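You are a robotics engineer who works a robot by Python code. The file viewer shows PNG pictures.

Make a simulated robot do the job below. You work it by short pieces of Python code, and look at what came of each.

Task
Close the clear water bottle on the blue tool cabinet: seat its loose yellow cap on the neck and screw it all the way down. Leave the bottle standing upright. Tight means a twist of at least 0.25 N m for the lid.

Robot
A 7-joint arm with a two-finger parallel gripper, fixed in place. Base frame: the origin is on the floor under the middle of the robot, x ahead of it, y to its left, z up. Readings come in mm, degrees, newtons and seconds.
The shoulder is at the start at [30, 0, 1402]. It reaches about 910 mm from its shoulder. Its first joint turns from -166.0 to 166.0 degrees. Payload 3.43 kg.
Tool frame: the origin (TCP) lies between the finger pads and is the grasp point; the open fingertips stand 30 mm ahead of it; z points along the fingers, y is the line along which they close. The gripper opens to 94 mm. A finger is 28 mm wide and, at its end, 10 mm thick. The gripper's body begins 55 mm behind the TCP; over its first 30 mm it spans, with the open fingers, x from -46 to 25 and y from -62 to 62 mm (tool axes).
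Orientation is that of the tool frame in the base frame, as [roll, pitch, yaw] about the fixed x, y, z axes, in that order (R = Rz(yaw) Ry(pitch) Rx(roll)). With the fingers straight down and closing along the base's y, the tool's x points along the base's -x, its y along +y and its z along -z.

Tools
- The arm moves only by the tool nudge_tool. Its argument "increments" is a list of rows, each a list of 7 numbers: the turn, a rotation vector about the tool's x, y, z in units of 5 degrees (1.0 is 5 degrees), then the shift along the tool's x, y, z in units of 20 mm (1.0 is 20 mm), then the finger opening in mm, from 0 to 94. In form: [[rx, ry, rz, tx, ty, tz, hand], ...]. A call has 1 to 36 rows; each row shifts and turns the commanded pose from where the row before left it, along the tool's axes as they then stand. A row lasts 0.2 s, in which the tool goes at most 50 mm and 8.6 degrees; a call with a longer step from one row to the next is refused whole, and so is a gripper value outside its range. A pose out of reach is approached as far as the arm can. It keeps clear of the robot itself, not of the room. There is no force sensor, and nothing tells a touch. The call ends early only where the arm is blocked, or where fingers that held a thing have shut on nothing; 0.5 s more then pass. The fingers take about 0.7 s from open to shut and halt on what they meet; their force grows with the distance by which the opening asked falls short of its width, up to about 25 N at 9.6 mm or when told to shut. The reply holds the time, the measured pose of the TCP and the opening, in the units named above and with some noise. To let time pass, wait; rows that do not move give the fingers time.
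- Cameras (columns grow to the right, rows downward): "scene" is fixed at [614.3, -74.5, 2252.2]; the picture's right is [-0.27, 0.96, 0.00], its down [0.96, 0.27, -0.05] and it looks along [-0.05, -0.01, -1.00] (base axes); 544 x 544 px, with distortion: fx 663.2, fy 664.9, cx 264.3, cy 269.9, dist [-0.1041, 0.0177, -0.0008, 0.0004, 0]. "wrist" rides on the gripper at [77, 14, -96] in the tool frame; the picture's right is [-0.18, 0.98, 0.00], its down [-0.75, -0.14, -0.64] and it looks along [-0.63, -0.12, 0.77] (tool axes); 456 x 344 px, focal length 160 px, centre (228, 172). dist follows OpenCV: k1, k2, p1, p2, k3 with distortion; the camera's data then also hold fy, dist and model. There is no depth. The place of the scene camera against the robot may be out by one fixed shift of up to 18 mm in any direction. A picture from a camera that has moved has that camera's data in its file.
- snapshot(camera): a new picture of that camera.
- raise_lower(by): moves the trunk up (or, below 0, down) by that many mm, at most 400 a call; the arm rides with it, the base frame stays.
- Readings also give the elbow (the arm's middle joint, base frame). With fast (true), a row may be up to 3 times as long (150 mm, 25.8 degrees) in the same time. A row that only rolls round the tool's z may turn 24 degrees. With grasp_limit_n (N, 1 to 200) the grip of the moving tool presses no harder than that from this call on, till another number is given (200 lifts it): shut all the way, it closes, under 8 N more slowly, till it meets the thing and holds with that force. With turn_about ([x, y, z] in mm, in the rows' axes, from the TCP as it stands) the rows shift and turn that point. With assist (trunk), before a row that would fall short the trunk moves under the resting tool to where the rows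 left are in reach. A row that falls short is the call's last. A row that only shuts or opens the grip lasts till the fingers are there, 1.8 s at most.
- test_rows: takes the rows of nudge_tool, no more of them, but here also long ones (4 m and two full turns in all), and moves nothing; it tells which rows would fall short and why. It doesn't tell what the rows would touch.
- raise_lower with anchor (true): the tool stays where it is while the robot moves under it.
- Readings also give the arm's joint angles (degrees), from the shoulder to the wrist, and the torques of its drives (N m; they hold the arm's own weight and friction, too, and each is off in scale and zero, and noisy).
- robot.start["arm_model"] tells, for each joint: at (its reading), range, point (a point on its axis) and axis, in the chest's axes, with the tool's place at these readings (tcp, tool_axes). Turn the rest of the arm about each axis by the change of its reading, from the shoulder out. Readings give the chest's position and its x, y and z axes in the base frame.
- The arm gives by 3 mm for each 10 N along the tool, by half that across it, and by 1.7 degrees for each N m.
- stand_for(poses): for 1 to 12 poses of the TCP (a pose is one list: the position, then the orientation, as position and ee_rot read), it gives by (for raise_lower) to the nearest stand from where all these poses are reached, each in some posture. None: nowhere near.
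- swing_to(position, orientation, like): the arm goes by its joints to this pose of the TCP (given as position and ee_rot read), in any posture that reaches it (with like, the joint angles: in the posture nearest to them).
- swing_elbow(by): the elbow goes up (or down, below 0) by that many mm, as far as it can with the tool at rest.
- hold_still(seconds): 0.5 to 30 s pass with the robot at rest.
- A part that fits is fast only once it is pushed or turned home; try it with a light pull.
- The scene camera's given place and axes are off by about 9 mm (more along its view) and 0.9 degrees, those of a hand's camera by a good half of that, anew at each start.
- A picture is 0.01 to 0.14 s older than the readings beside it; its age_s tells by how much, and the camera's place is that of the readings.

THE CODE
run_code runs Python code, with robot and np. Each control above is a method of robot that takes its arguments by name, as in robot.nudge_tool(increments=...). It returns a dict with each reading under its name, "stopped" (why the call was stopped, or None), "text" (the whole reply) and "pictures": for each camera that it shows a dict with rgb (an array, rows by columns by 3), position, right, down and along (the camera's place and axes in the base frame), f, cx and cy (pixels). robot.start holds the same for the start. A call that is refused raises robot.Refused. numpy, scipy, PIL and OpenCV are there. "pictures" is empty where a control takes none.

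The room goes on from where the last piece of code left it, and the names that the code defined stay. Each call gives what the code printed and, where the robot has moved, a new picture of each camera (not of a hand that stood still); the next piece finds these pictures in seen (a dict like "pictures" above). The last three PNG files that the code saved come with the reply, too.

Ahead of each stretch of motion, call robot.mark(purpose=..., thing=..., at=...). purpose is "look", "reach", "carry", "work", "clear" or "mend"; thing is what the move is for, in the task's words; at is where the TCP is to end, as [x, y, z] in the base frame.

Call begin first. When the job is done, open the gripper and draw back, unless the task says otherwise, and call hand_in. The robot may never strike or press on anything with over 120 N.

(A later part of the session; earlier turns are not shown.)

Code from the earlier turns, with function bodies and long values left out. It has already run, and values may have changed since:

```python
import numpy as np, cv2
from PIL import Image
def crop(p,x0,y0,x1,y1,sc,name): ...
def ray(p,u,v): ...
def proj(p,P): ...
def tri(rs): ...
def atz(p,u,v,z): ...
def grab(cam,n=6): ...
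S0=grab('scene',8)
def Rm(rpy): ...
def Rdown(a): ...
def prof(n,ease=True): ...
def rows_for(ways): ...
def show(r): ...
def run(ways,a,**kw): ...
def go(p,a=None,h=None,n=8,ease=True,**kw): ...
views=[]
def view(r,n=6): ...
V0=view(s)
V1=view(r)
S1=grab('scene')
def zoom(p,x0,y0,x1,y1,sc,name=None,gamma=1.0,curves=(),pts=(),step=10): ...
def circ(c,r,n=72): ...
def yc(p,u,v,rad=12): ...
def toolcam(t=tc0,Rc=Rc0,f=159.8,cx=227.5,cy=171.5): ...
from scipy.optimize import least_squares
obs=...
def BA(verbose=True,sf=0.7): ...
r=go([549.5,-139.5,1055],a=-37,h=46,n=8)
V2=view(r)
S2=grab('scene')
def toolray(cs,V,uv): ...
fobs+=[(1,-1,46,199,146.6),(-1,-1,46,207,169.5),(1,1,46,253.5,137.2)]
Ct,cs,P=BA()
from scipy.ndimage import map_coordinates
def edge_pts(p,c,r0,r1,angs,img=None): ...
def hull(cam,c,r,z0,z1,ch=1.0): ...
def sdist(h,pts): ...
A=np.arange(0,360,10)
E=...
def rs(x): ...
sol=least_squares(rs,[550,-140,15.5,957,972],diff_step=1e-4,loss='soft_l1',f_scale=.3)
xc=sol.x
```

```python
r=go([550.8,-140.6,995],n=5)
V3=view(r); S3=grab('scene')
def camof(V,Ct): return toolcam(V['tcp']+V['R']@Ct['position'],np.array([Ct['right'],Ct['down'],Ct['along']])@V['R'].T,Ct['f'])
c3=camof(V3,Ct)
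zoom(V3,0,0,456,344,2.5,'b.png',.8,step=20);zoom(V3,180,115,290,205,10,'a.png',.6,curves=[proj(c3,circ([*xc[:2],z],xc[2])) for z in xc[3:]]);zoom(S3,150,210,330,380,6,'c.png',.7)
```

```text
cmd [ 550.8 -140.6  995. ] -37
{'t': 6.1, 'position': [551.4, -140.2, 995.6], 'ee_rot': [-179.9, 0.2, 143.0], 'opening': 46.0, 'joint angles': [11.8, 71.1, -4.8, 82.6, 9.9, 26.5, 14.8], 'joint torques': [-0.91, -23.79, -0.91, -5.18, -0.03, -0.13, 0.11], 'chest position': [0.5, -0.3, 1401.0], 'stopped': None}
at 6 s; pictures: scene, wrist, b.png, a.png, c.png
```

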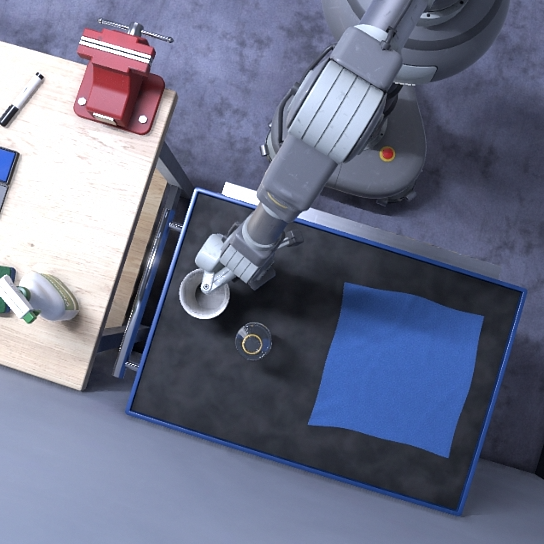

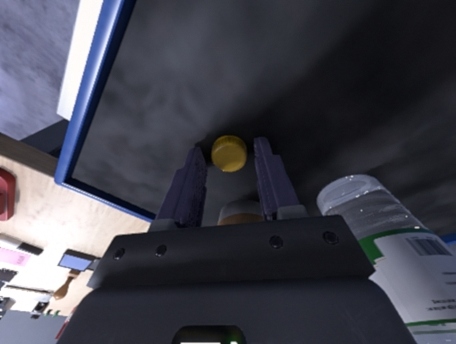

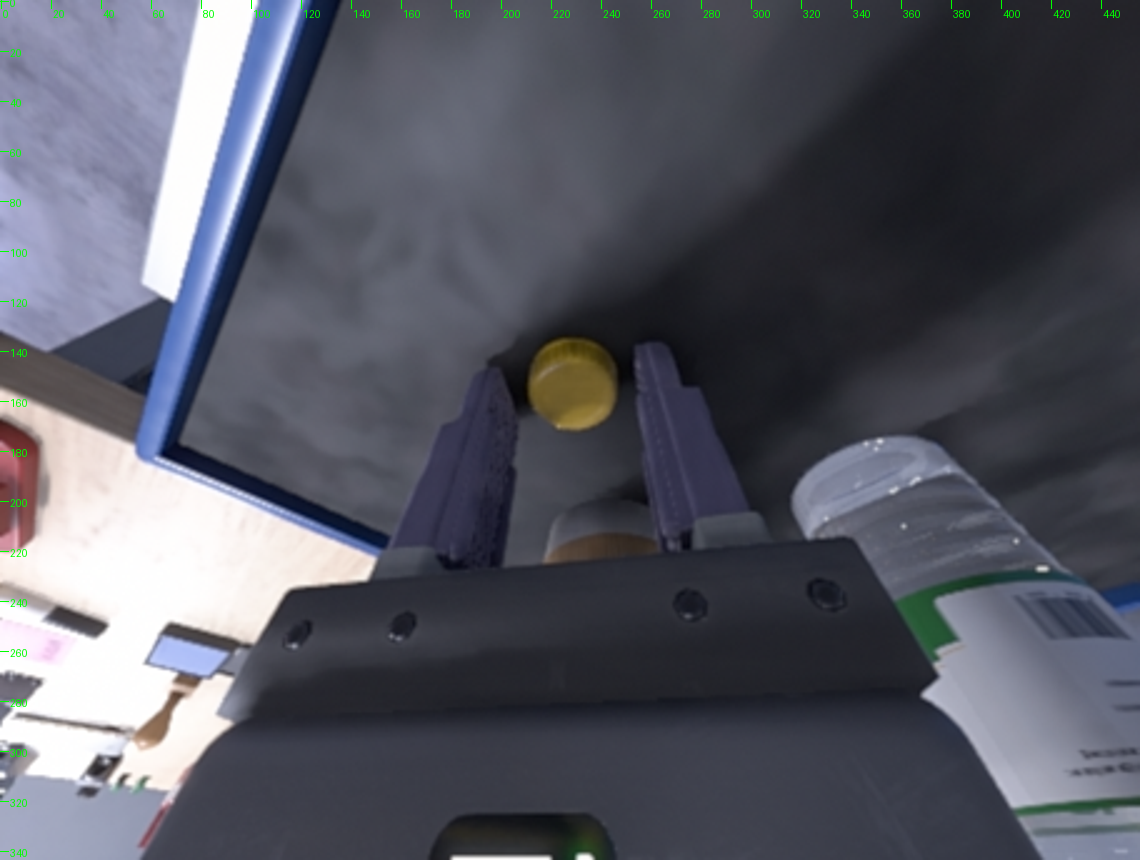

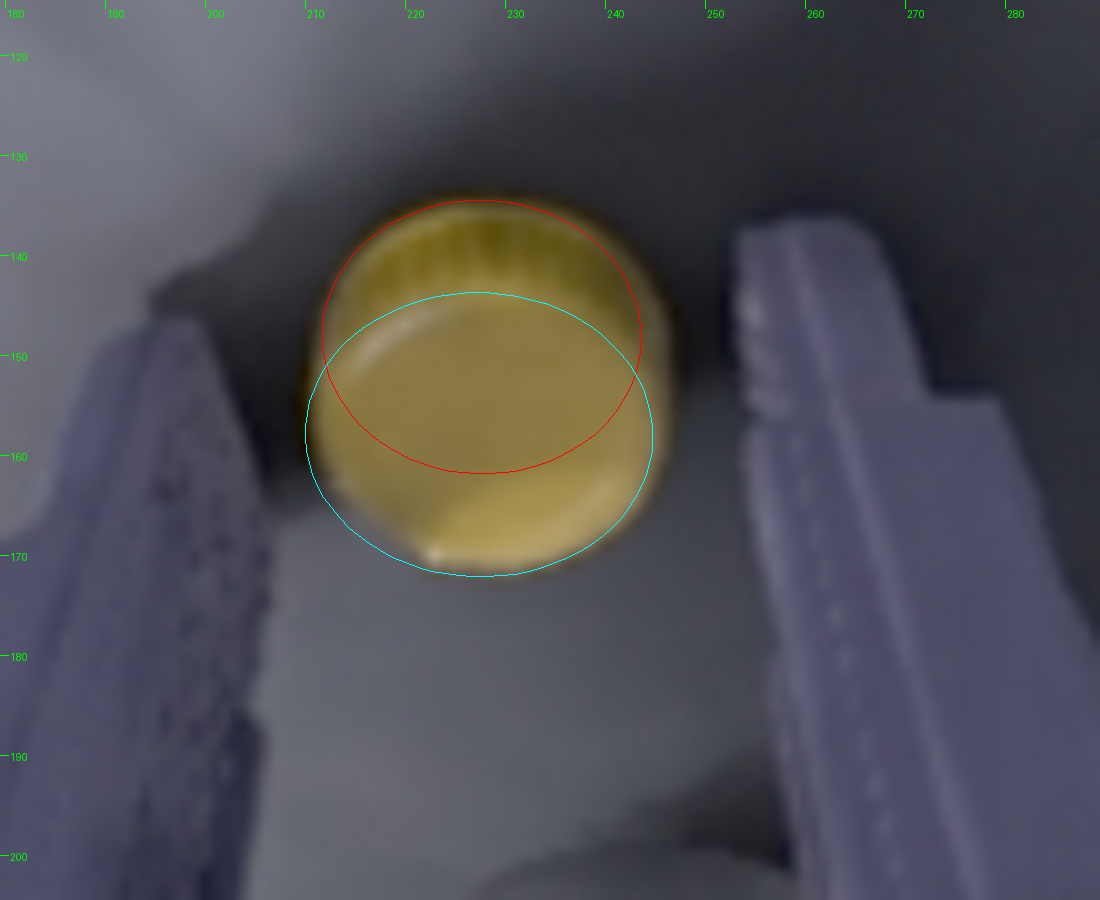

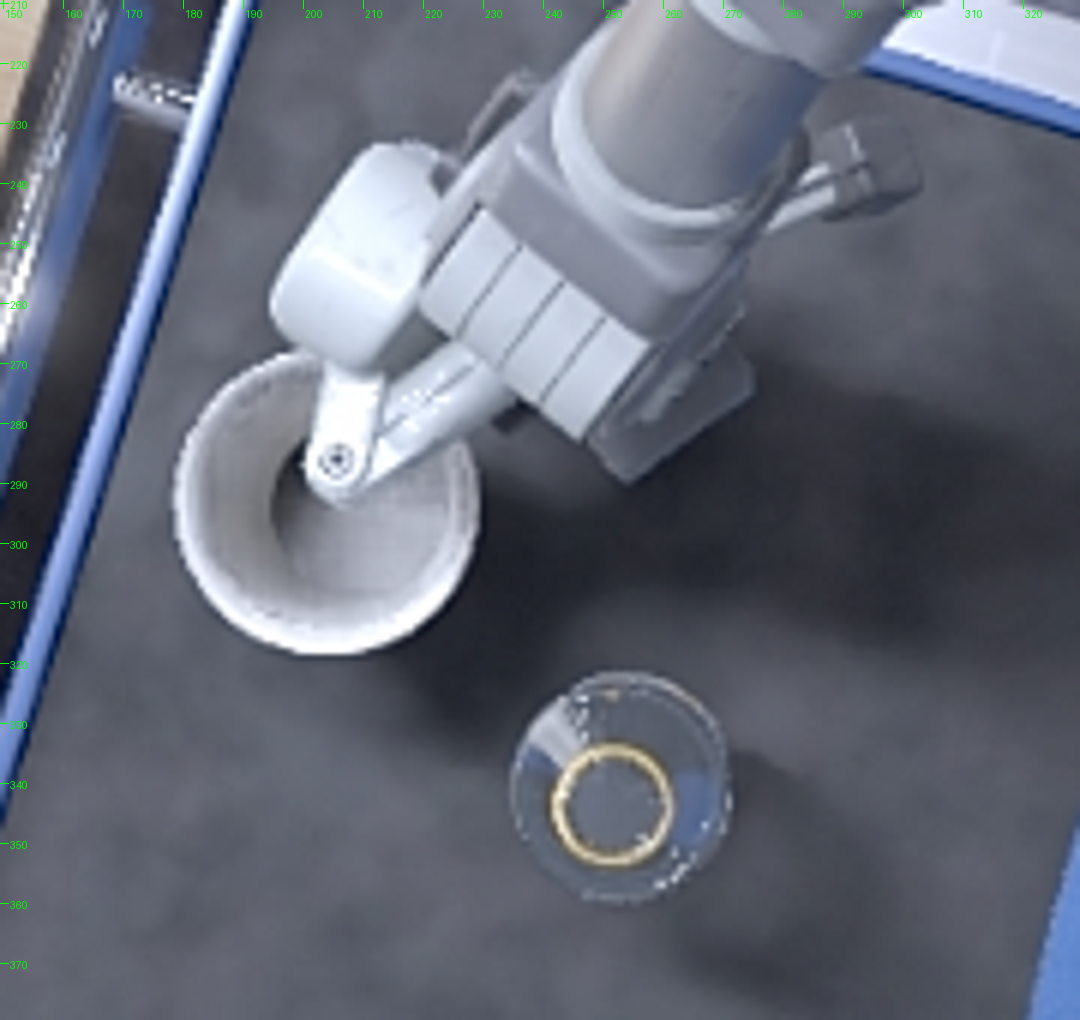

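```python
obs['cap'][3]=(228.6,152.8)
Ct,cs,P=BA(False); print(Ct['position'],P['cap'],P['ring'],P['cl1'])
E[3]=edge_pts(V3,obs['cap'][3],14,22,A)
def rs(x): return np.concatenate([sdist(hull(cs[k],x[:2],x[2],x[3],x[4],1.3),E[k]) for k in (1,2,3)])
sol=least_squares(rs,[550,-140,15.5,957,972],diff_step=1e-4,loss='soft_l1',f_scale=.3);xc=sol.x;print(xc,np.std(sol.fun))
zoom(V3,180,115,290,205,10,'a.png',.6,curves=[proj(cs[3],circ([*xc[:2],z],xc[2])) for z in xc[3:]],pts=E[3])
zoom(V3,290,150,420,250,8,'b.png',.6,curves=[proj(cs[3],circ([685.6,-93.2,z],r_)) for z,r_ in ((958,27),(965,32),(990,32))])
```

```text
[ 78.69909454  16.11258493 -90.27380965] [ 551.3184474  -140.29399795  963.19052749] [ 686.01143531  -93.15970088 1157.13808007] [532.68385913  42.48797081 958.76996594]
[ 551.01179982 -139.87654706   15.42911422  958.69435913  972.48005714] 0.5388013239460608
at 6 s; pictures: a.png, b.png
```

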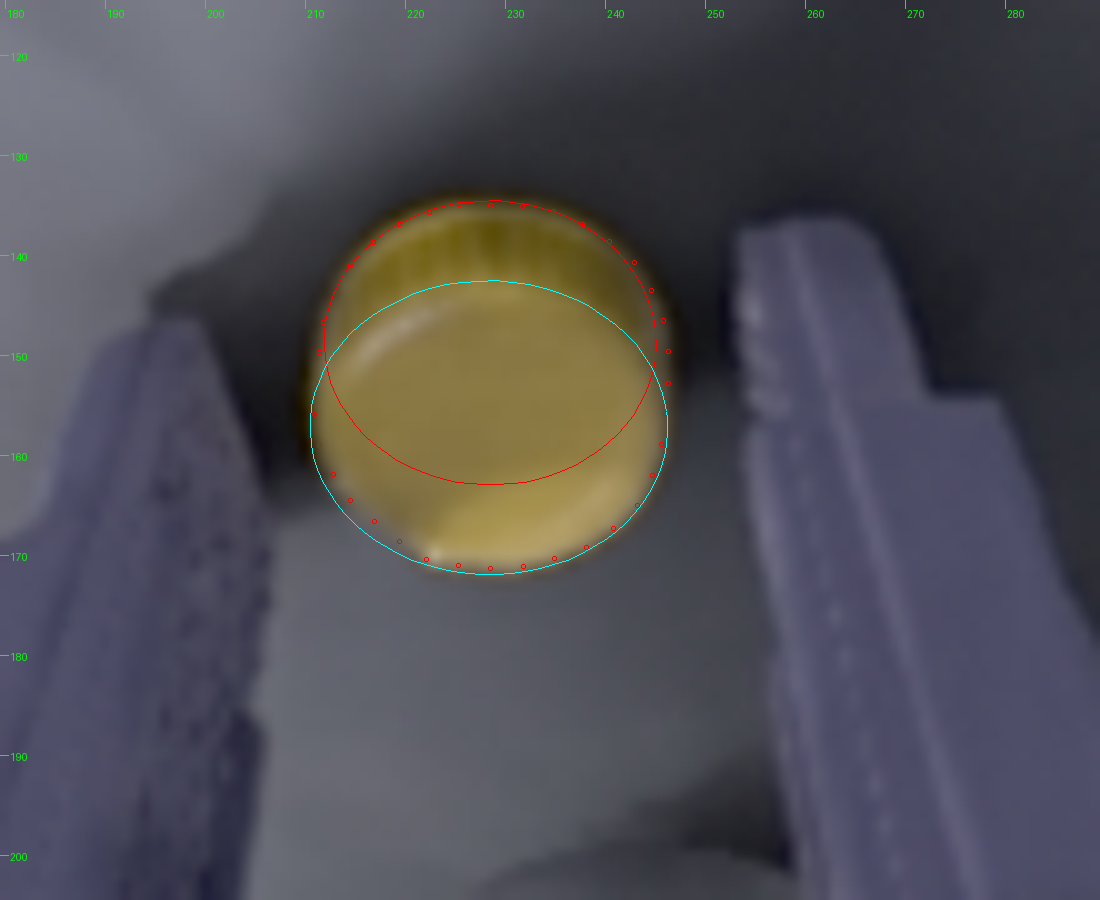

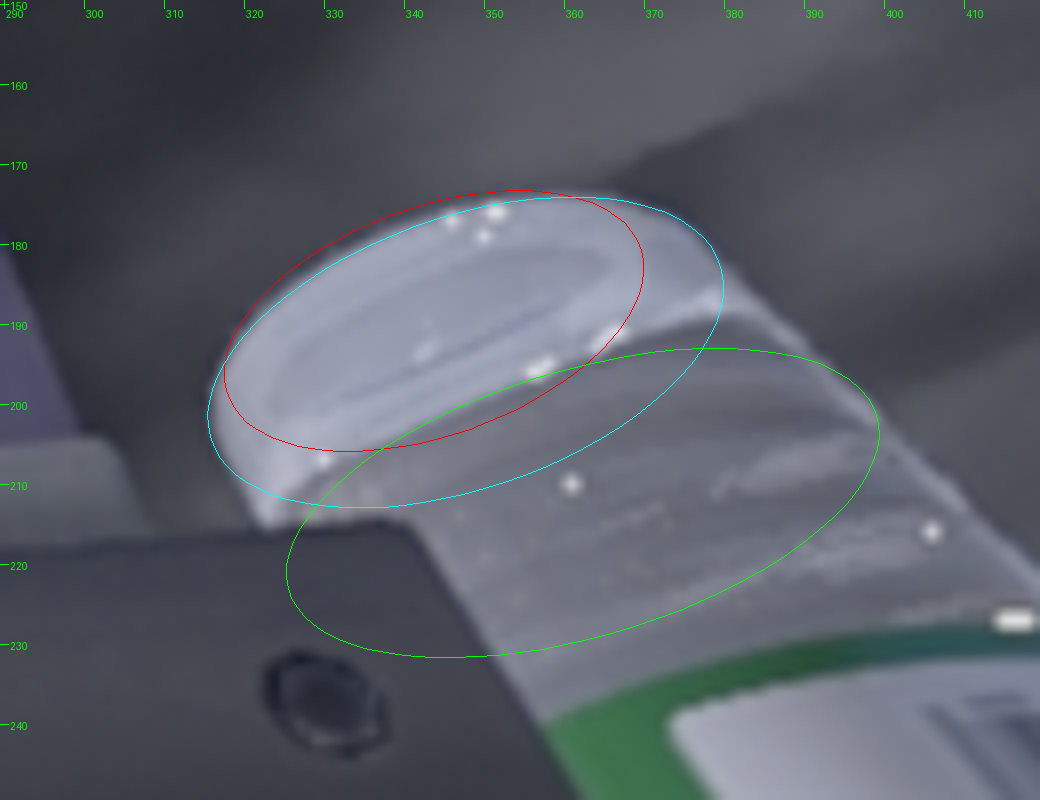

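```python
R=Rdown(-37)
r=run([([550.7,-140.3,992.2],R,46),([550.6,-140.1,990.5],R,46),([550.6,-140.1,990.5],R,0)],-37)
V4=view(r)
zoom(V4,180,115,290,205,10,'a.png',.6,curves=[proj(Ct,circ([0,0,z],15.5)) for z in (32,18.5)])
```

```text
cmd [ 550.6 -140.1  990.5] -37
{'t': 7.6, 'position': [548.9, -140.6, 990.4], 'ee_rot': [-179.9, 0.1, 143.0], 'opening': 30.5, 'joint angles': [11.8, 71.8, -4.8, 82.2, 9.9, 26.3, 14.9], 'joint torques': [-0.29, -24.29, -0.89, -5.48, 0.0, -0.11, 0.13], 'chest position': [0.4, -0.2, 1401.0], 'stopped': None}
at 8 s; pictures: scene, wrist, a.png
```

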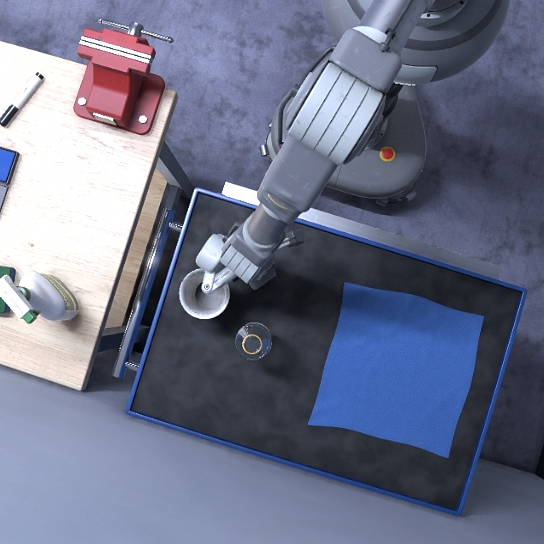

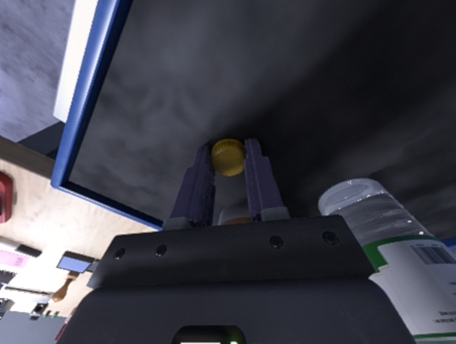

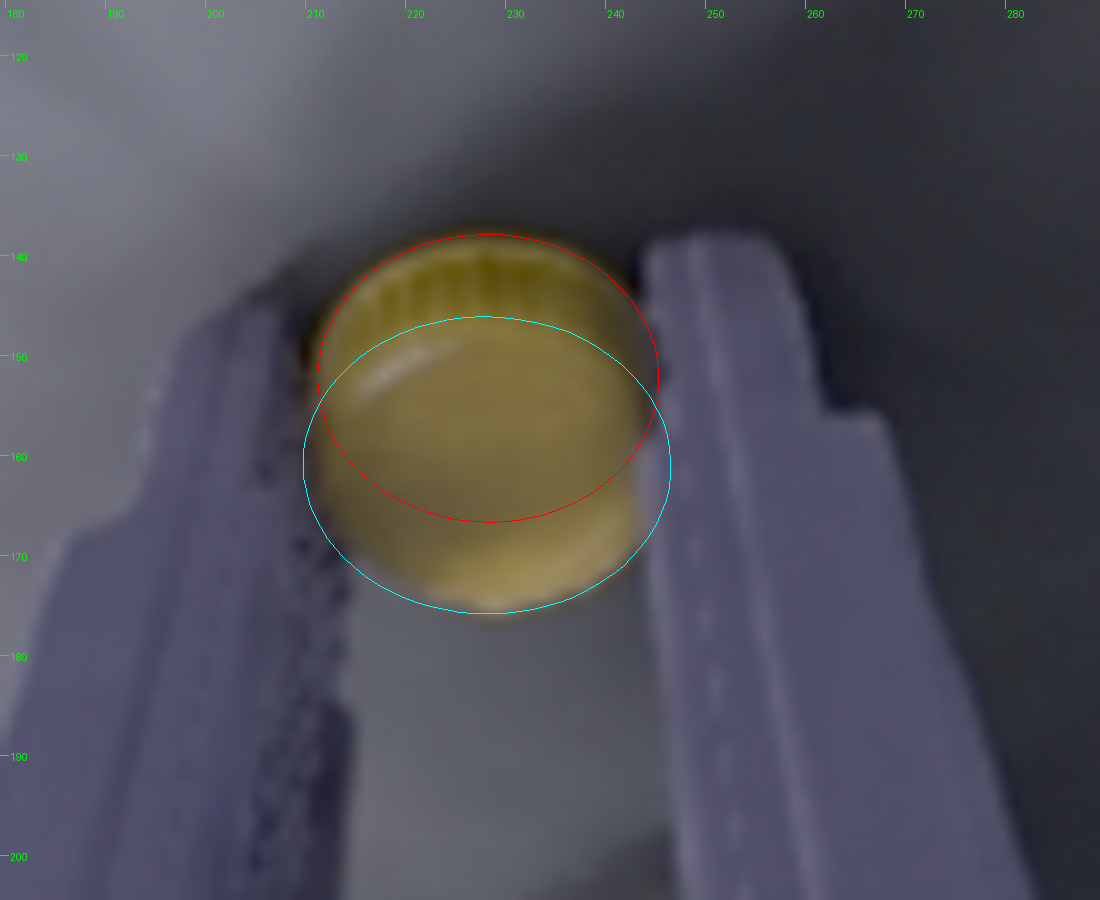

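```python
for T,a in (([590,-126,1262],20),([600,-123,1265],40),([640,-109,1270],70),([660,-102,1270],70),([686,-93,1262],150),([686,-93,1250],150)):
    q=proj(Ct,(circ([686,-93,1172],14)-T)@Rdown(a)); print(T,a,q.min(0).round(),q.max(0).round())
for aa in (145,150,155,160):
    ways=[([550.6,-140.1,1150],Rdown(-37),0),([570,-133,1250],Rdown(10),0),([650,-105,1270],Rdown(80),0),([686,-93,1260],Rdown(aa),0),([686,-93,1198],Rdown(aa),0)]+[([686,-93,1195],Rdown(aa-k*55),0) for k in range(1,7)]
    print(aa,robot.test_rows(increments=rows_for(ways))['text'])
print(robot.test_rows(increments=rows_for(ways[:3]+[([686,-93,1260],Rdown(170),0)]))['text'])
```

```text
[590, -126, 1262] 20 [231. 180.] [248. 192.]
[600, -123, 1265] 40 [210. 173.] [228. 186.]
[640, -109, 1270] 70 [196. 141.] [216. 158.]
[660, -102, 1270] 70 [205. 129.] [226. 148.]
[686, -93, 1262] 150 [217. 115.] [240. 137.]
[686, -93, 1250] 150 [216. 119.] [241. 142.]
145 every row is in reach
150 every row is in reach
155 every row is in reach
160 every row is in reach
every row is in reach
at 8 s; pictures: scene, wrist
```

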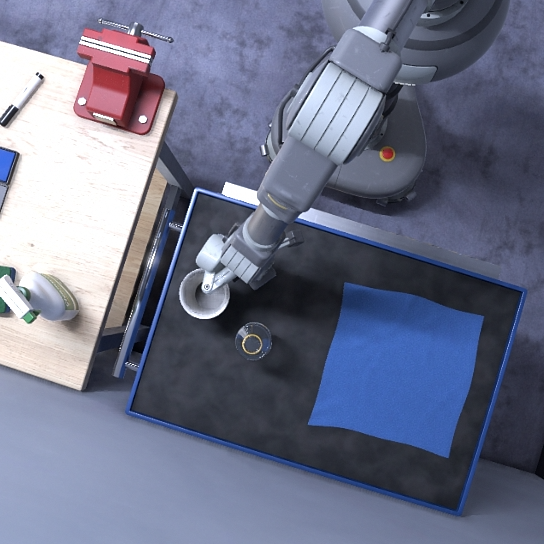

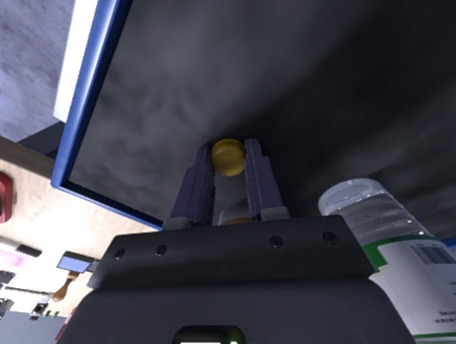

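```python
def bez(Ps,t):
    Ps=[np.array(p,float) for p in Ps]
    while len(Ps)>1: Ps=[a+(b-a)*t for a,b in zip(Ps,Ps[1:])]
    return Ps[0]
Ps=[[550.6,-140.1,990.5,-37],[550,-139.6,1110,-37],[548,-139,1225,-25],[585,-128,1258,26]]
pts=[bez(Ps,t) for t in prof(14)]
print(np.array(pts).round(0))
ways=[(q[:3],Rdown(q[3]),0) for q in pts]
robot.mark(purpose='carry',thing='yellow cap',at=[686,-93,1200])
r=run(ways,26)
V5=view(r);S5=grab('scene')
c5=camof(V5,Ct)
zoom(V5,0,0,456,344,2.5,'b.png',.8,step=20)
zoom(V5,190,125,280,215,12,'a.png',.7,curves=[proj(Ct,circ([0,0,z],15.5)) for z in (32,18.5)]+[proj(c5,circ([686,-93,z],r_)) for z,r_ in ((1157,16),(1172,13))])
```

```text
[[ 551. -140.  996.  -37.]
 [ 550. -140. 1010.  -37.]
 [ 550. -140. 1033.  -36.]
 [ 550. -140. 1060.  -35.]
 [ 551. -139. 1092.  -33.]
 [ 552. -139. 1125.  -30.]
 [ 554. -138. 1157.  -25.]
 [ 557. -137. 1186.  -18.]
 [ 562. -135. 1210.   -9.]
 [ 567. -133. 1229.    0.]
 [ 573. -131. 1243.   10.]
 [ 579. -130. 1252.   18.]
 [ 583. -128. 1257.   24.]
 [ 585. -128. 1258.   26.]]
Traceback (most recent call last):
  File "code16", line 11, in <module>
    r=run(ways,26)
  File "code4", line 20, in run
    r=robot.nudge_tool(increments=rows,**kw)
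Refused: row 10 steps farther than a row can; nothing moved
at 8 s; pictures: scene, wrist
```

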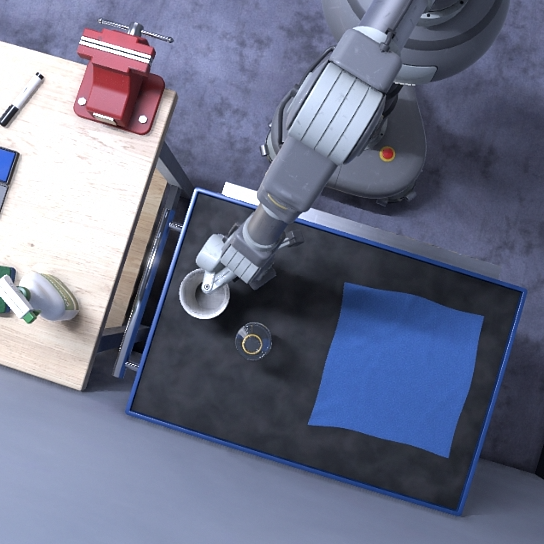

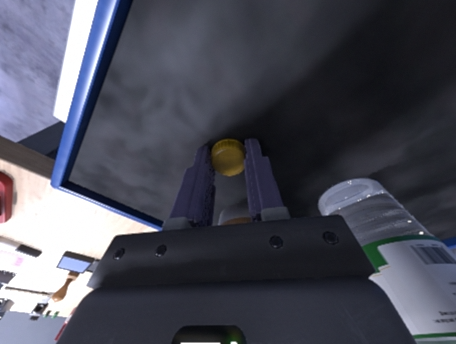

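```python
pts=[bez(Ps,t) for t in prof(17)]
ways=[(q[:3],Rdown(q[3]),0) for q in pts]
r=run(ways,26)
V5=view(r);S5=grab('scene')
c5=camof(V5,Ct)
zoom(V5,0,0,456,344,2.5,'b.png',.8,step=20)
zoom(V5,190,125,280,215,12,'a.png',.7,curves=[proj(Ct,circ([0,0,z],15.5)) for z in (32,18.5)]+[proj(c5,circ([686,-93,z],r_)) for z,r_ in ((1157,16),(1172,13))])
```

```text
cmd [ 585. -128. 1258.] 26
{'t': 11.5, 'position': [585.6, -130.1, 1256.8], 'ee_rot': [-179.9, -0.2, -154.0], 'opening': 30.4, 'joint angles': [18.3, 44.4, 8.3, 83.2, -7.5, 53.0, -33.8], 'joint torques': [-1.07, -22.58, 0.88, -7.57, 0.01, -0.14, 0.11], 'chest position': [0.5, -0.2, 1401.0], 'stopped': None}
at 12 s; pictures: scene, wrist, b.png, a.png
```

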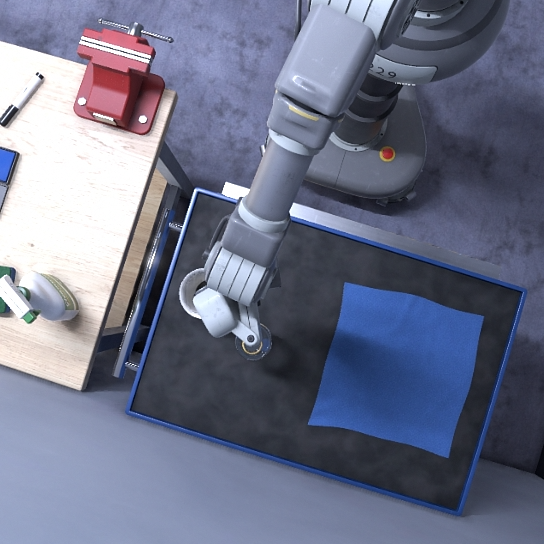

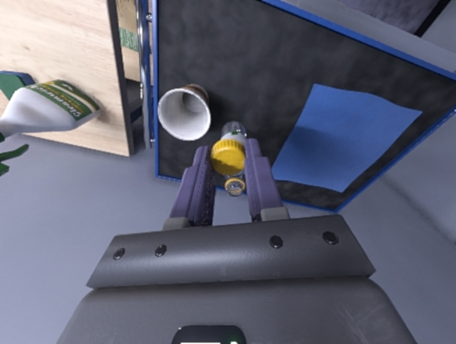

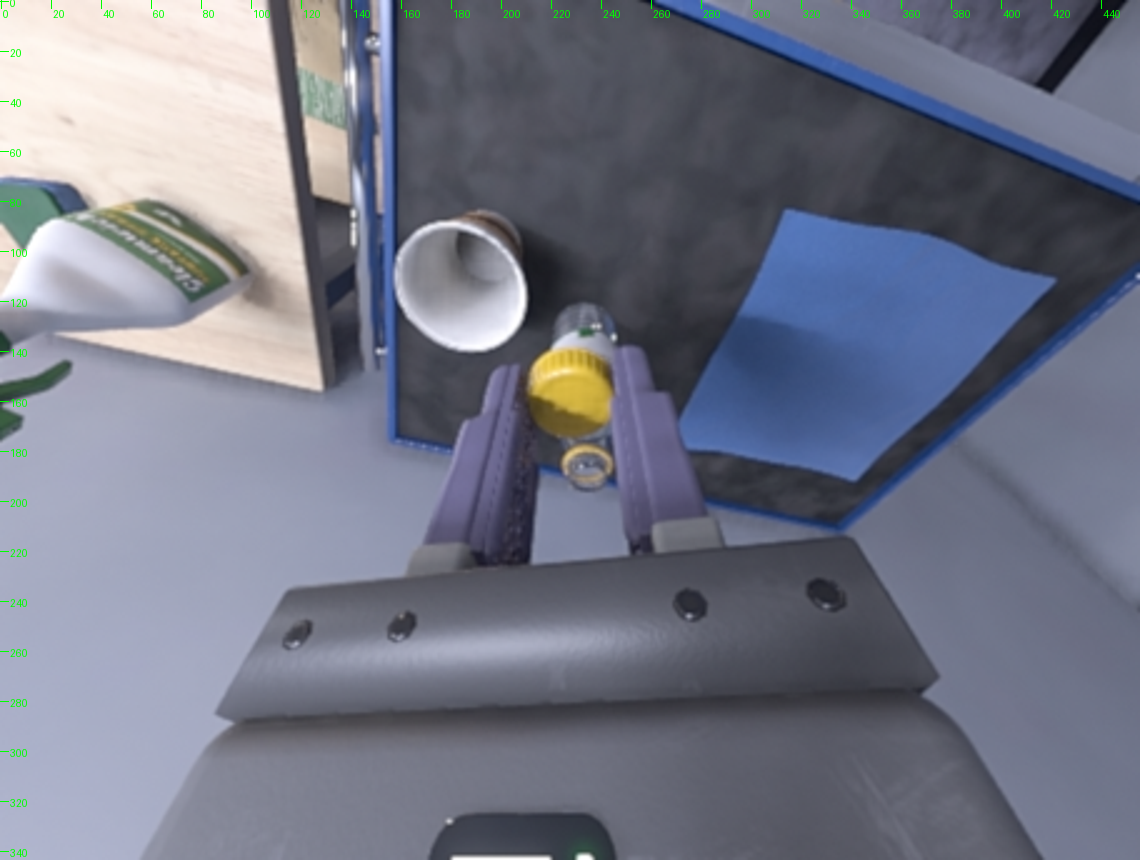

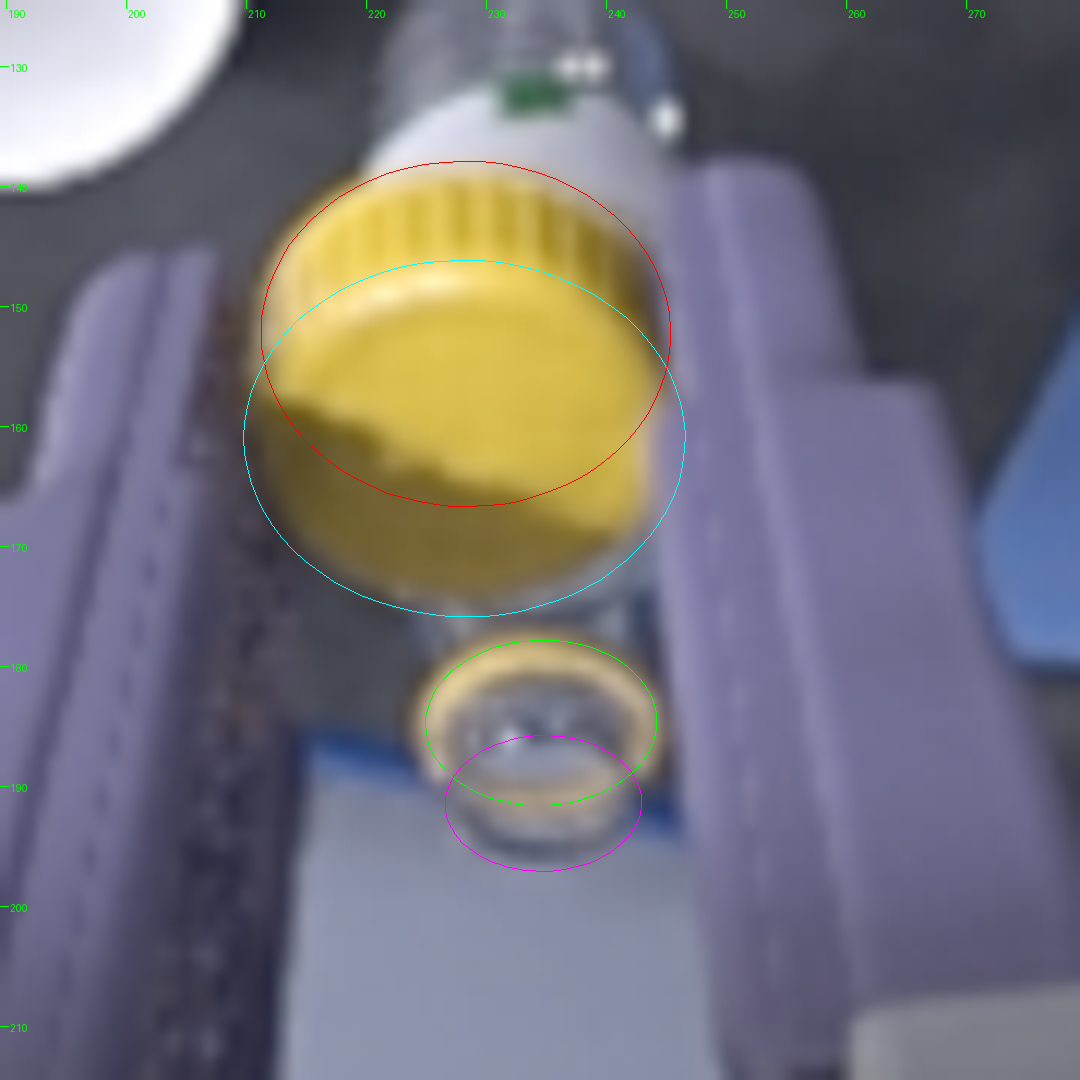

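```python
def trap(n,k=3):
    v=np.minimum(np.minimum(np.arange(1,n+1),np.arange(n,0,-1)),k).astype(float); return np.cumsum(v)/v.sum()
Ps=[[585,-128,1258,26],[625,-114,1263,67.33],[680,-95,1266,108.67],[686,-93,1246,150]]
pts=[bez(Ps,t) for t in trap(17)]
r=run([(q[:3],Rdown(q[3]),0) for q in pts],150)
V6=view(r);S6=grab('scene')
c6=camof(V6,Ct)
zoom(V6,0,0,456,344,2.5,'b.png',.8,step=20)
zoom(V6,185,95,275,185,12,'a.png',.7,curves=[proj(Ct,circ([0,0,z],15.5)) for z in (32,18.5)]+[proj(c6,circ([686,-93,z],r_)) for z,r_ in ((1157,16),(1172,13))])
zoom(V6,200,100,260,160,18,'c.png',.7)
```

```text
cmd [ 686.  -93. 1246.] 150
{'t': 15.3, 'position': [685.4, -94.8, 1245.0], 'ee_rot': [179.9, 0.1, -30.0], 'opening': 30.4, 'joint angles': [21.0, 64.6, 32.4, 51.0, -30.8, 71.2, -144.7], 'joint torques': [-0.8, -26.58, 4.53, -7.4, 0.09, -0.06, 0.03], 'chest position': [0.4, -0.3, 1401.0], 'stopped': None}
at 15 s; pictures: scene, wrist, b.png, a.png, c.png
```

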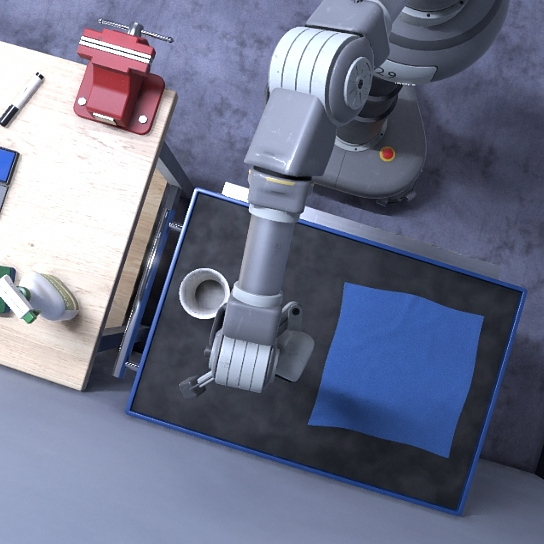

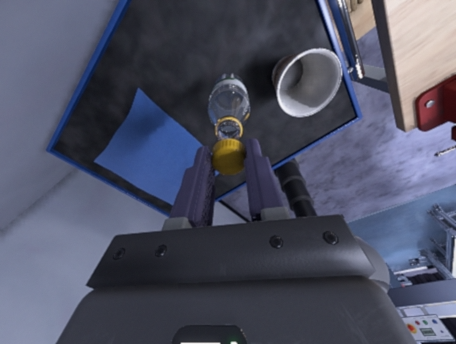

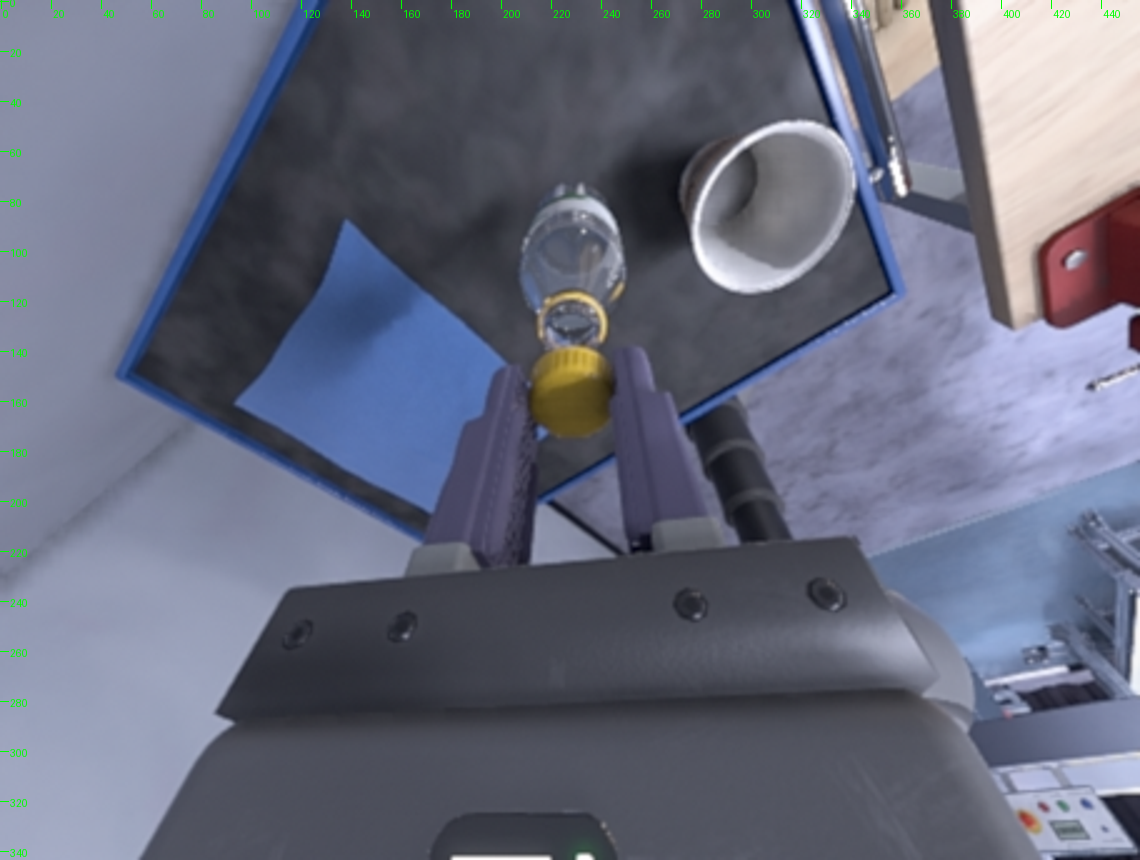

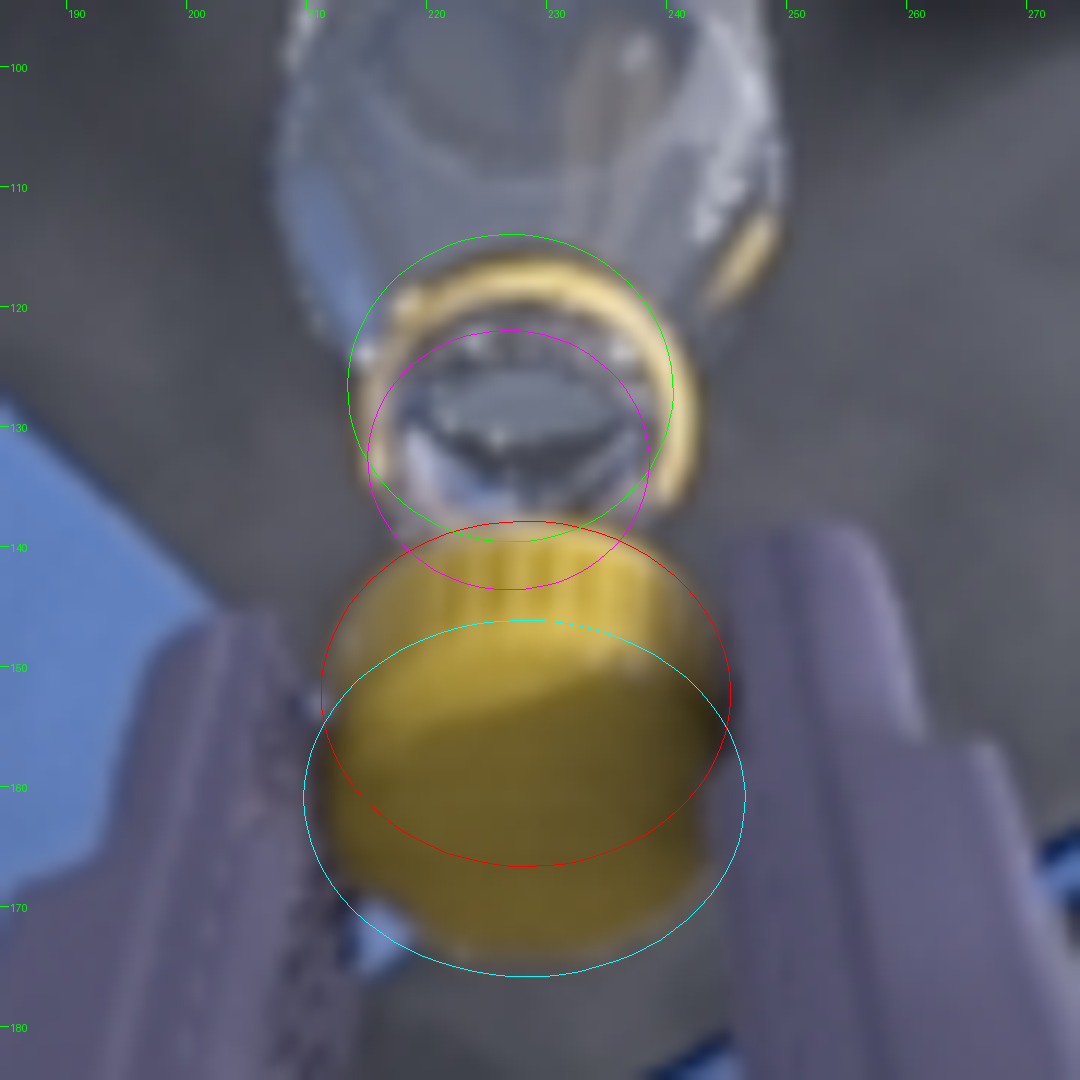

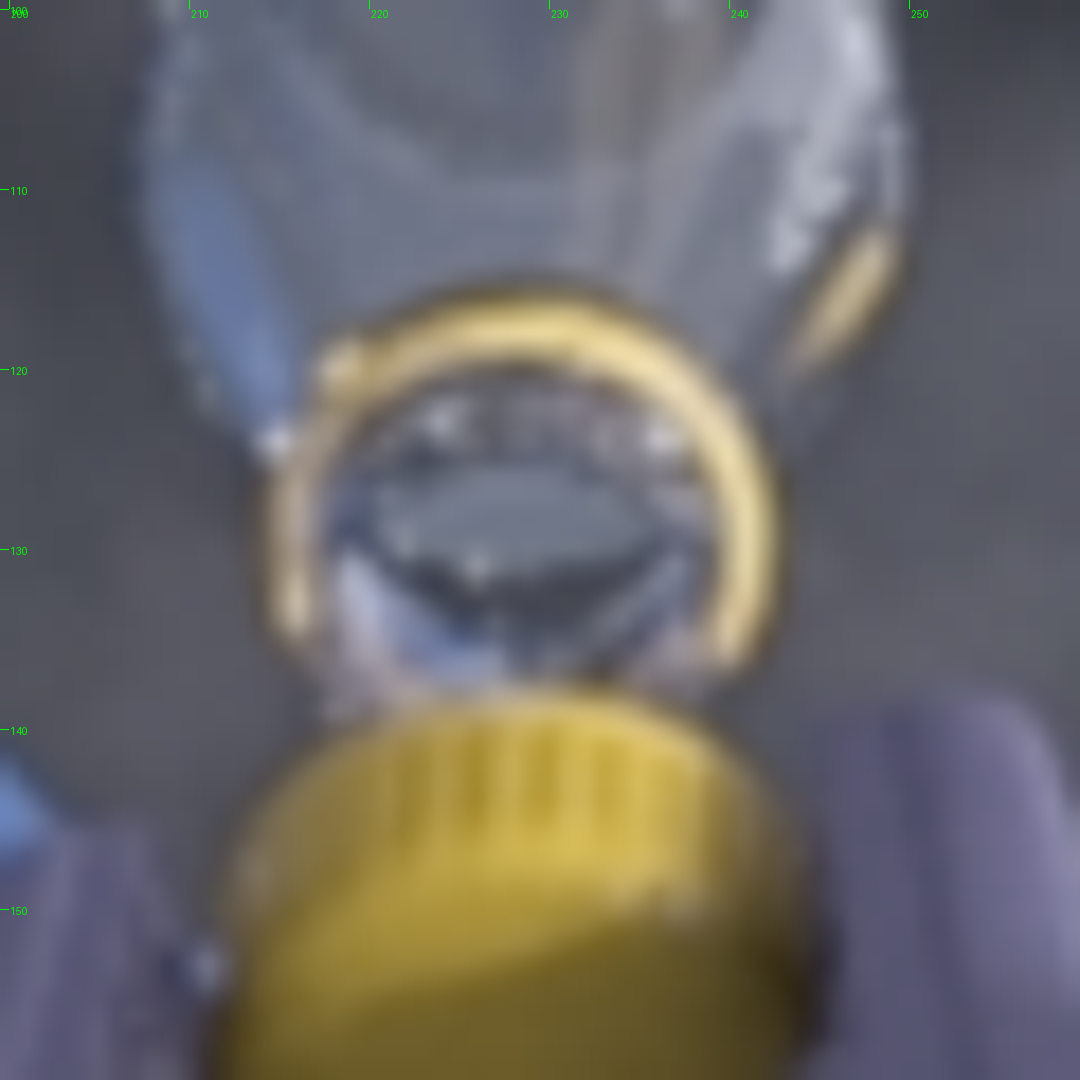

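```python
def montage(items,name,half=10,sc=14,gamma=.8):
    ims=[zoom(V,int(u)-half,int(v)-half,int(u)+half,int(v)+half,sc,None,gamma,step=5,pts=pp) for V,u,v,pp in items]
    w=2*half*sc; M=Image.new('RGB',(4*w,w*((len(ims)+3)//4)))
    for i,im in enumerate(ims): M.paste(im,((i%4)*w,(i//4)*w))
    M.save(name)
new={5:{'cl1':(313.2,83),'cl3':(422,110.8),'cl4':(341.7,191.6),'benchfar':(129,155.8)},
     6:{'cl2':(138,86.3),'cl4':(93,161),'bolt':(429.8,103.3),'NL':(359.7,116.5)}}
montage([(views[k],*uv,[uv]) for k in new for uv in new[k].values()],'a.png')
def ridge_pts(p,cam,c,r,angs,g,w=2.5,minv=None):
    out=[];c0=proj(cam,np.array(c,float))[0]
    for t in np.radians(angs):
        q=proj(cam,np.array(c)+[r*np.cos(t),r*np.sin(t),0])[0]; n=(q-c0)/np.linalg.norm(q-c0)
        ss=np.arange(-w,w,.05); v=map_coordinates(g,[q[1]+ss*n[1],q[0]+ss*n[0]],order=3)
        i=np.argmax(v)
        if 0<i<len(v)-1 and (minv is None or v[i]>minv): out.append(q+ss[i]*n)
    return np.array(out)
def outer_pts(p,cam,c,r,angs,g,w=2.5):
    out=[];c0=proj(cam,np.array(c,float))[0]
    for t in np.radians(angs):
        q=proj(cam,np.array(c)+[r*np.cos(t),r*np.sin(t),0])[0]; n=(q-c0)/np.linalg.norm(q-c0)
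        ss=np.arange(-w,w,.05); v=-np.gradient(map_coordinates(g,[q[1]+ss*n[1],q[0]+ss*n[0]],order=3))
        i=np.argmax(v)
        if 0<i<len(v)-1: out.append(q+ss[i]*n)
    return np.array(out)
for k in new:
    for n_,uv in new[k].items(): obs[n_][k]=uv
obs['ring'][5]=(234.4,184.8);obs['ring'][6]=(228.2,129.2)
Ct,cs,P=BA()
```

```text
cost 35.72714864107053 x [ 2.19  2.2   5.    0.66  0.22  0.52 -1.11 -6.05 -9.1  -0.67 -0.08  0.73
 -0.14  0.04  0.59 -0.39] 
sd [0.85 0.43 1.49 0.07 0.13 0.2  4.52 3.82 4.23 0.18 0.21 0.21 0.43 0.28
 0.36 1.03]
bolt [ 327.8 -441.1  919.2] [1.7 1.5 2. ] {0: [0.0, 0.2], 1: [-0.0, 0.2], 'S': [0.1, 0.3], 2: [-0.3, -0.7], 6: [0.1, -0.5]}
benchfar [ 891.1 -401.3  899.6] [2.2 2.2 3.6] {0: [0.2, 0.1], 1: [0.3, -0.2], 'S': [-0.1, -0.1], 5: [-0.1, 0.0]}
n1 [ 321.6 -790.9  901. ] [2.7 3.7 2.9] {0: [-0.1, 0.1], 1: [-0.0, -0.4], 2: [0.1, 0.2]}
n2 [ 394.4 -798.2  900.1] [2.7 3.9 3. ] {0: [-0.0, -0.1], 1: [0.3, 0.1], 2: [-0.1, -0.1]}
n3 [ 384.5 -925.5  898.9] [3.2 4.9 3.4] {0: [0.0, -0.0], 1: [-0.1, 0.1], 2: [0.0, -0.1]}
n4 [ 310.7 -918.   899.2] [3.2 4.9 3.4] {0: [0.1, -0.3], 1: [-0.4, -0.1], 2: [0.4, 0.6]}
l1 [ 607.2 -681.   899.7] [3.4 6.5 5.7] {0: [0.0, -0.1], 1: [0.0, 0.1]}
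l2 [ 602.8 -781.7  906.9] [3.7 7.3 5.6] {0: [-0.0, 0.0], 1: [-0.0, -0.0]}
l3 [ 463.4 -782.   912.2] [2.7 4.1 3.2] {0: [-0.1, 0.5], 1: [0.1, -0.0], 2: [-0.2, -0.4]}
knob [ 511.8 -856.8  959.7] [3.  4.4 3. ] {0: [-0.0, -0.1], 1: [0.2, 0.0], 2: [-0.0, 0.1]}
NL [ 442.2 -282.9  970.5] [1.  1.1 1.9] {0: [-0.3, 0.8], 1: [-0.2, 0.7], 'S': [0.0, -0.3], 2: [0.4, -0.5], 6: [0.1, 1.0]}
cap [ 550.8 -140.2  963.9] [0.7 0.7 2. ] {0: [0.2, -0.6], 1: [0.4, -0.3], 'S': [0.0, 0.6], 2: [0.0, 0.1], 3: [-0.3, 0.1]}
cl1 [531.6  41.3 961.3] [0.8 1.  2.4] {0: [0.4, 0.4], 1: [-0.1, 0.0], 'S': [-0.1, -0.1], 5: [0.1, -0.0]}
cl2 [814.6  50.4 962. ] [1.3 1.4 2.4] {1: [-0.2, -0.6], 'S': [-0.5, 0.0], 6: [-0.5, 0.2]}
cl3 [517.2 321.9 961.4] [1.7 2.1 2.4] {0: [-0.3, 0.1], 'S': [0.2, -0.2], 5: [0.2, 0.3]}
cl4 [799.8 331.5 962.2] [2.  2.3 2.5] {0: [-0.2, -0.9], 'S': [0.1, -0.1], 5: [0.1, 0.1], 6: [-0.2, -0.2]}
ring [ 684.3  -93.2 1158.5] [0.5 0.5 1.4] {0: [0.5, 0.1], 1: [-0.3, 0.1], 'S': [0.0, 0.0], 5: [0.2, -0.0], 6: [0.0, -0.1]}
cup [ 628.8 -199.9 1071. ] [0.9 0.8 2.2] {0: [-0.1, -0.3], 1: [-0.1, 0.2], 'S': [0.2, 0.1]}
at 15 s; pictures: a.png
```

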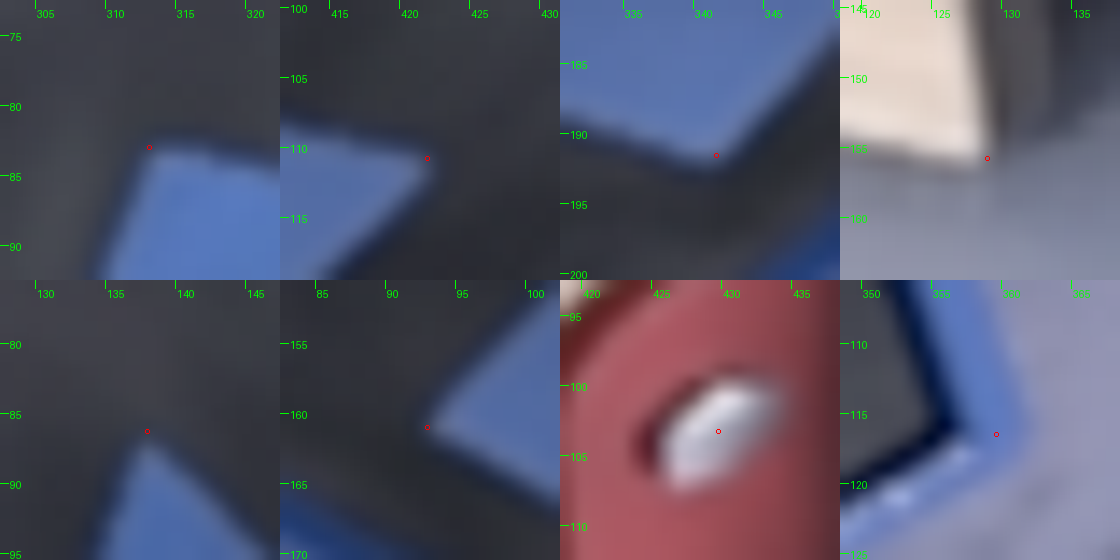

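```python
allv={0:V0,1:V1,5:V5,6:V6,'S':S0}
def yel(p): a=p['rgbf']; return a[...,0]*1.0+a[...,1]*.3-a[...,2]*.8
for it in range(2):
    ER={k:ridge_pts(allv[k],cs[k],P['ring'],14.8,np.arange(0,360,8),yel(allv[k]),2.2,minv=100) for k in allv}
    # keep the half that is not seen through the neck
    for k in (0,1,5,6):
        c0=proj(cs[k],P['ring'])[0]; up=proj(cs[k],P['ring']+[0,0,10])[0]-c0; up/=np.linalg.norm(up)
        d=ER[k]-c0; ER[k]=ER[k][(d@up)/np.linalg.norm(d,axis=1)<0.35]
    f=lambda x:np.concatenate([sdist(proj(cs[k],circ(x[:3],x[3])),ER[k]) for k in ER])
    sol=least_squares(f,[*P['ring'],14.8],diff_step=1e-4,loss='soft_l1',f_scale=.3);xr=sol.x;print('ring',xr,np.std(sol.fun))
    for k in ER:
        g=lambda d:sdist(proj(cs[k],circ(xr[:3],xr[3]))+d-100,ER[k])
        d=least_squares(g,[100,100],diff_step=1e-3,loss='soft_l1',f_scale=.3).x-100; obs['ring'][k]=tuple(proj(cs[k],xr[:3])[0]+d); print(k,d.round(2),len(ER[k]))
    EC={k:outer_pts(allv[k],cs[k],P['cup'],45,np.arange(0,360,8),allv[k]['rgbf'][...,0],3) for k in allv}
    f=lambda x:np.concatenate([sdist(proj(cs[k],circ(x[:3],x[3])),EC[k]) for k in EC])
    sol=least_squares(f,[*P['cup'],45],diff_step=1e-4,loss='soft_l1',f_scale=.3);xk=sol.x;print('cup',xk,np.std(sol.fun))
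    for k in EC:
        g=lambda d:sdist(proj(cs[k],circ(xk[:3],xk[3]))+d-100,EC[k])
        d=least_squares(g,[100,100],diff_step=1e-3,loss='soft_l1',f_scale=.3).x-100; obs['cup'][k]=tuple(proj(cs[k],xk[:3])[0]+d)
    obs.pop('NL',None)
    Ct,cs,P=BA(False); print(Ct['position'],P['ring'],P['cup'],P['cl1'],P['cap'])
def tcp_of(c): 
    Rc=np.array([Ct['right'],Ct['down'],Ct['along']]); R=np.array([c['right'],c['down'],c['along']]).T@Rc; return c['position']-R@Ct['position'],R
print('tcp6',tcp_of(cs[6])[0])
ims=[]
for k,(u,v) in {1:(322,190),5:(234,187),6:(228,130),0:(266,208)}.items():
    ims.append(zoom(allv[k],u-17,v-17,u+17,v+17,16,None,.7,curves=[proj(cs[k],circ([*P['ring'][:2],P['ring'][2]+dz],r_)) for dz,r_ in ((0,14.8),(13,12.5))]))
M=Image.new('RGB',(1088,1088))
for i,im in enumerate(ims): M.paste(im,((i%2)*544,(i//2)*544))
M.save('a.png')
M=Image.new('RGB',(1200,600))
for i,V in enumerate((V5,V6)): M.paste(zoom(V,203,130,253,180,12,None,.7,curves=[proj(Ct,circ([0,0,z],r_)) for z,r_ in ((31.3,15.3),(19.3,14.3))]),(600*i,0))
M.save('b.png')
```

```text
ring [ 684.26069421  -93.21132879 1160.90672906   14.87161657] 0.20698679912041587
0 [-0.03  0.07] 15
1 [-0.28 -0.07] 28
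5 [-0.29  0.1 ] 23
6 [0.04 0.19] 22
S [0.08 0.13] 44
cup [ 628.73273433 -199.85462705 1073.19176284   45.31134416] 0.5073310489288676
[ 79.43734179  16.25114121 -91.49545758] [ 684.41545415  -93.15887548 1160.81310229] [ 628.86476145 -200.28792648 1072.354751  ] [531.14604265  42.12905082 960.34281804] [ 550.57582417 -140.04132121  964.15197711]
ring [ 684.39792175  -93.12452433 1160.86656477   14.98342619] 0.17665922192578898
0 [0.01 0.05] 13
1 [ 0.06 -0.11] 26
5 [-0.27  0.08] 21
6 [0.05 0.05] 22
S [0.01 0.02] 44
cup [ 628.84489311 -200.24260197 1072.50826858   45.51116419] 0.37210847821066534
[ 79.39682457  16.23866135 -91.46362686] [ 684.38620072  -93.15228921 1160.8930615 ] [ 628.87606696 -200.28447708 1072.37227345] [531.13604365  42.14006964 960.25332791] [ 550.57524686 -140.04057854  964.15021804]
tcp6 [ 685.60391262  -94.77272233 1245.09400757]
at 15 s; pictures: a.png, b.png
```

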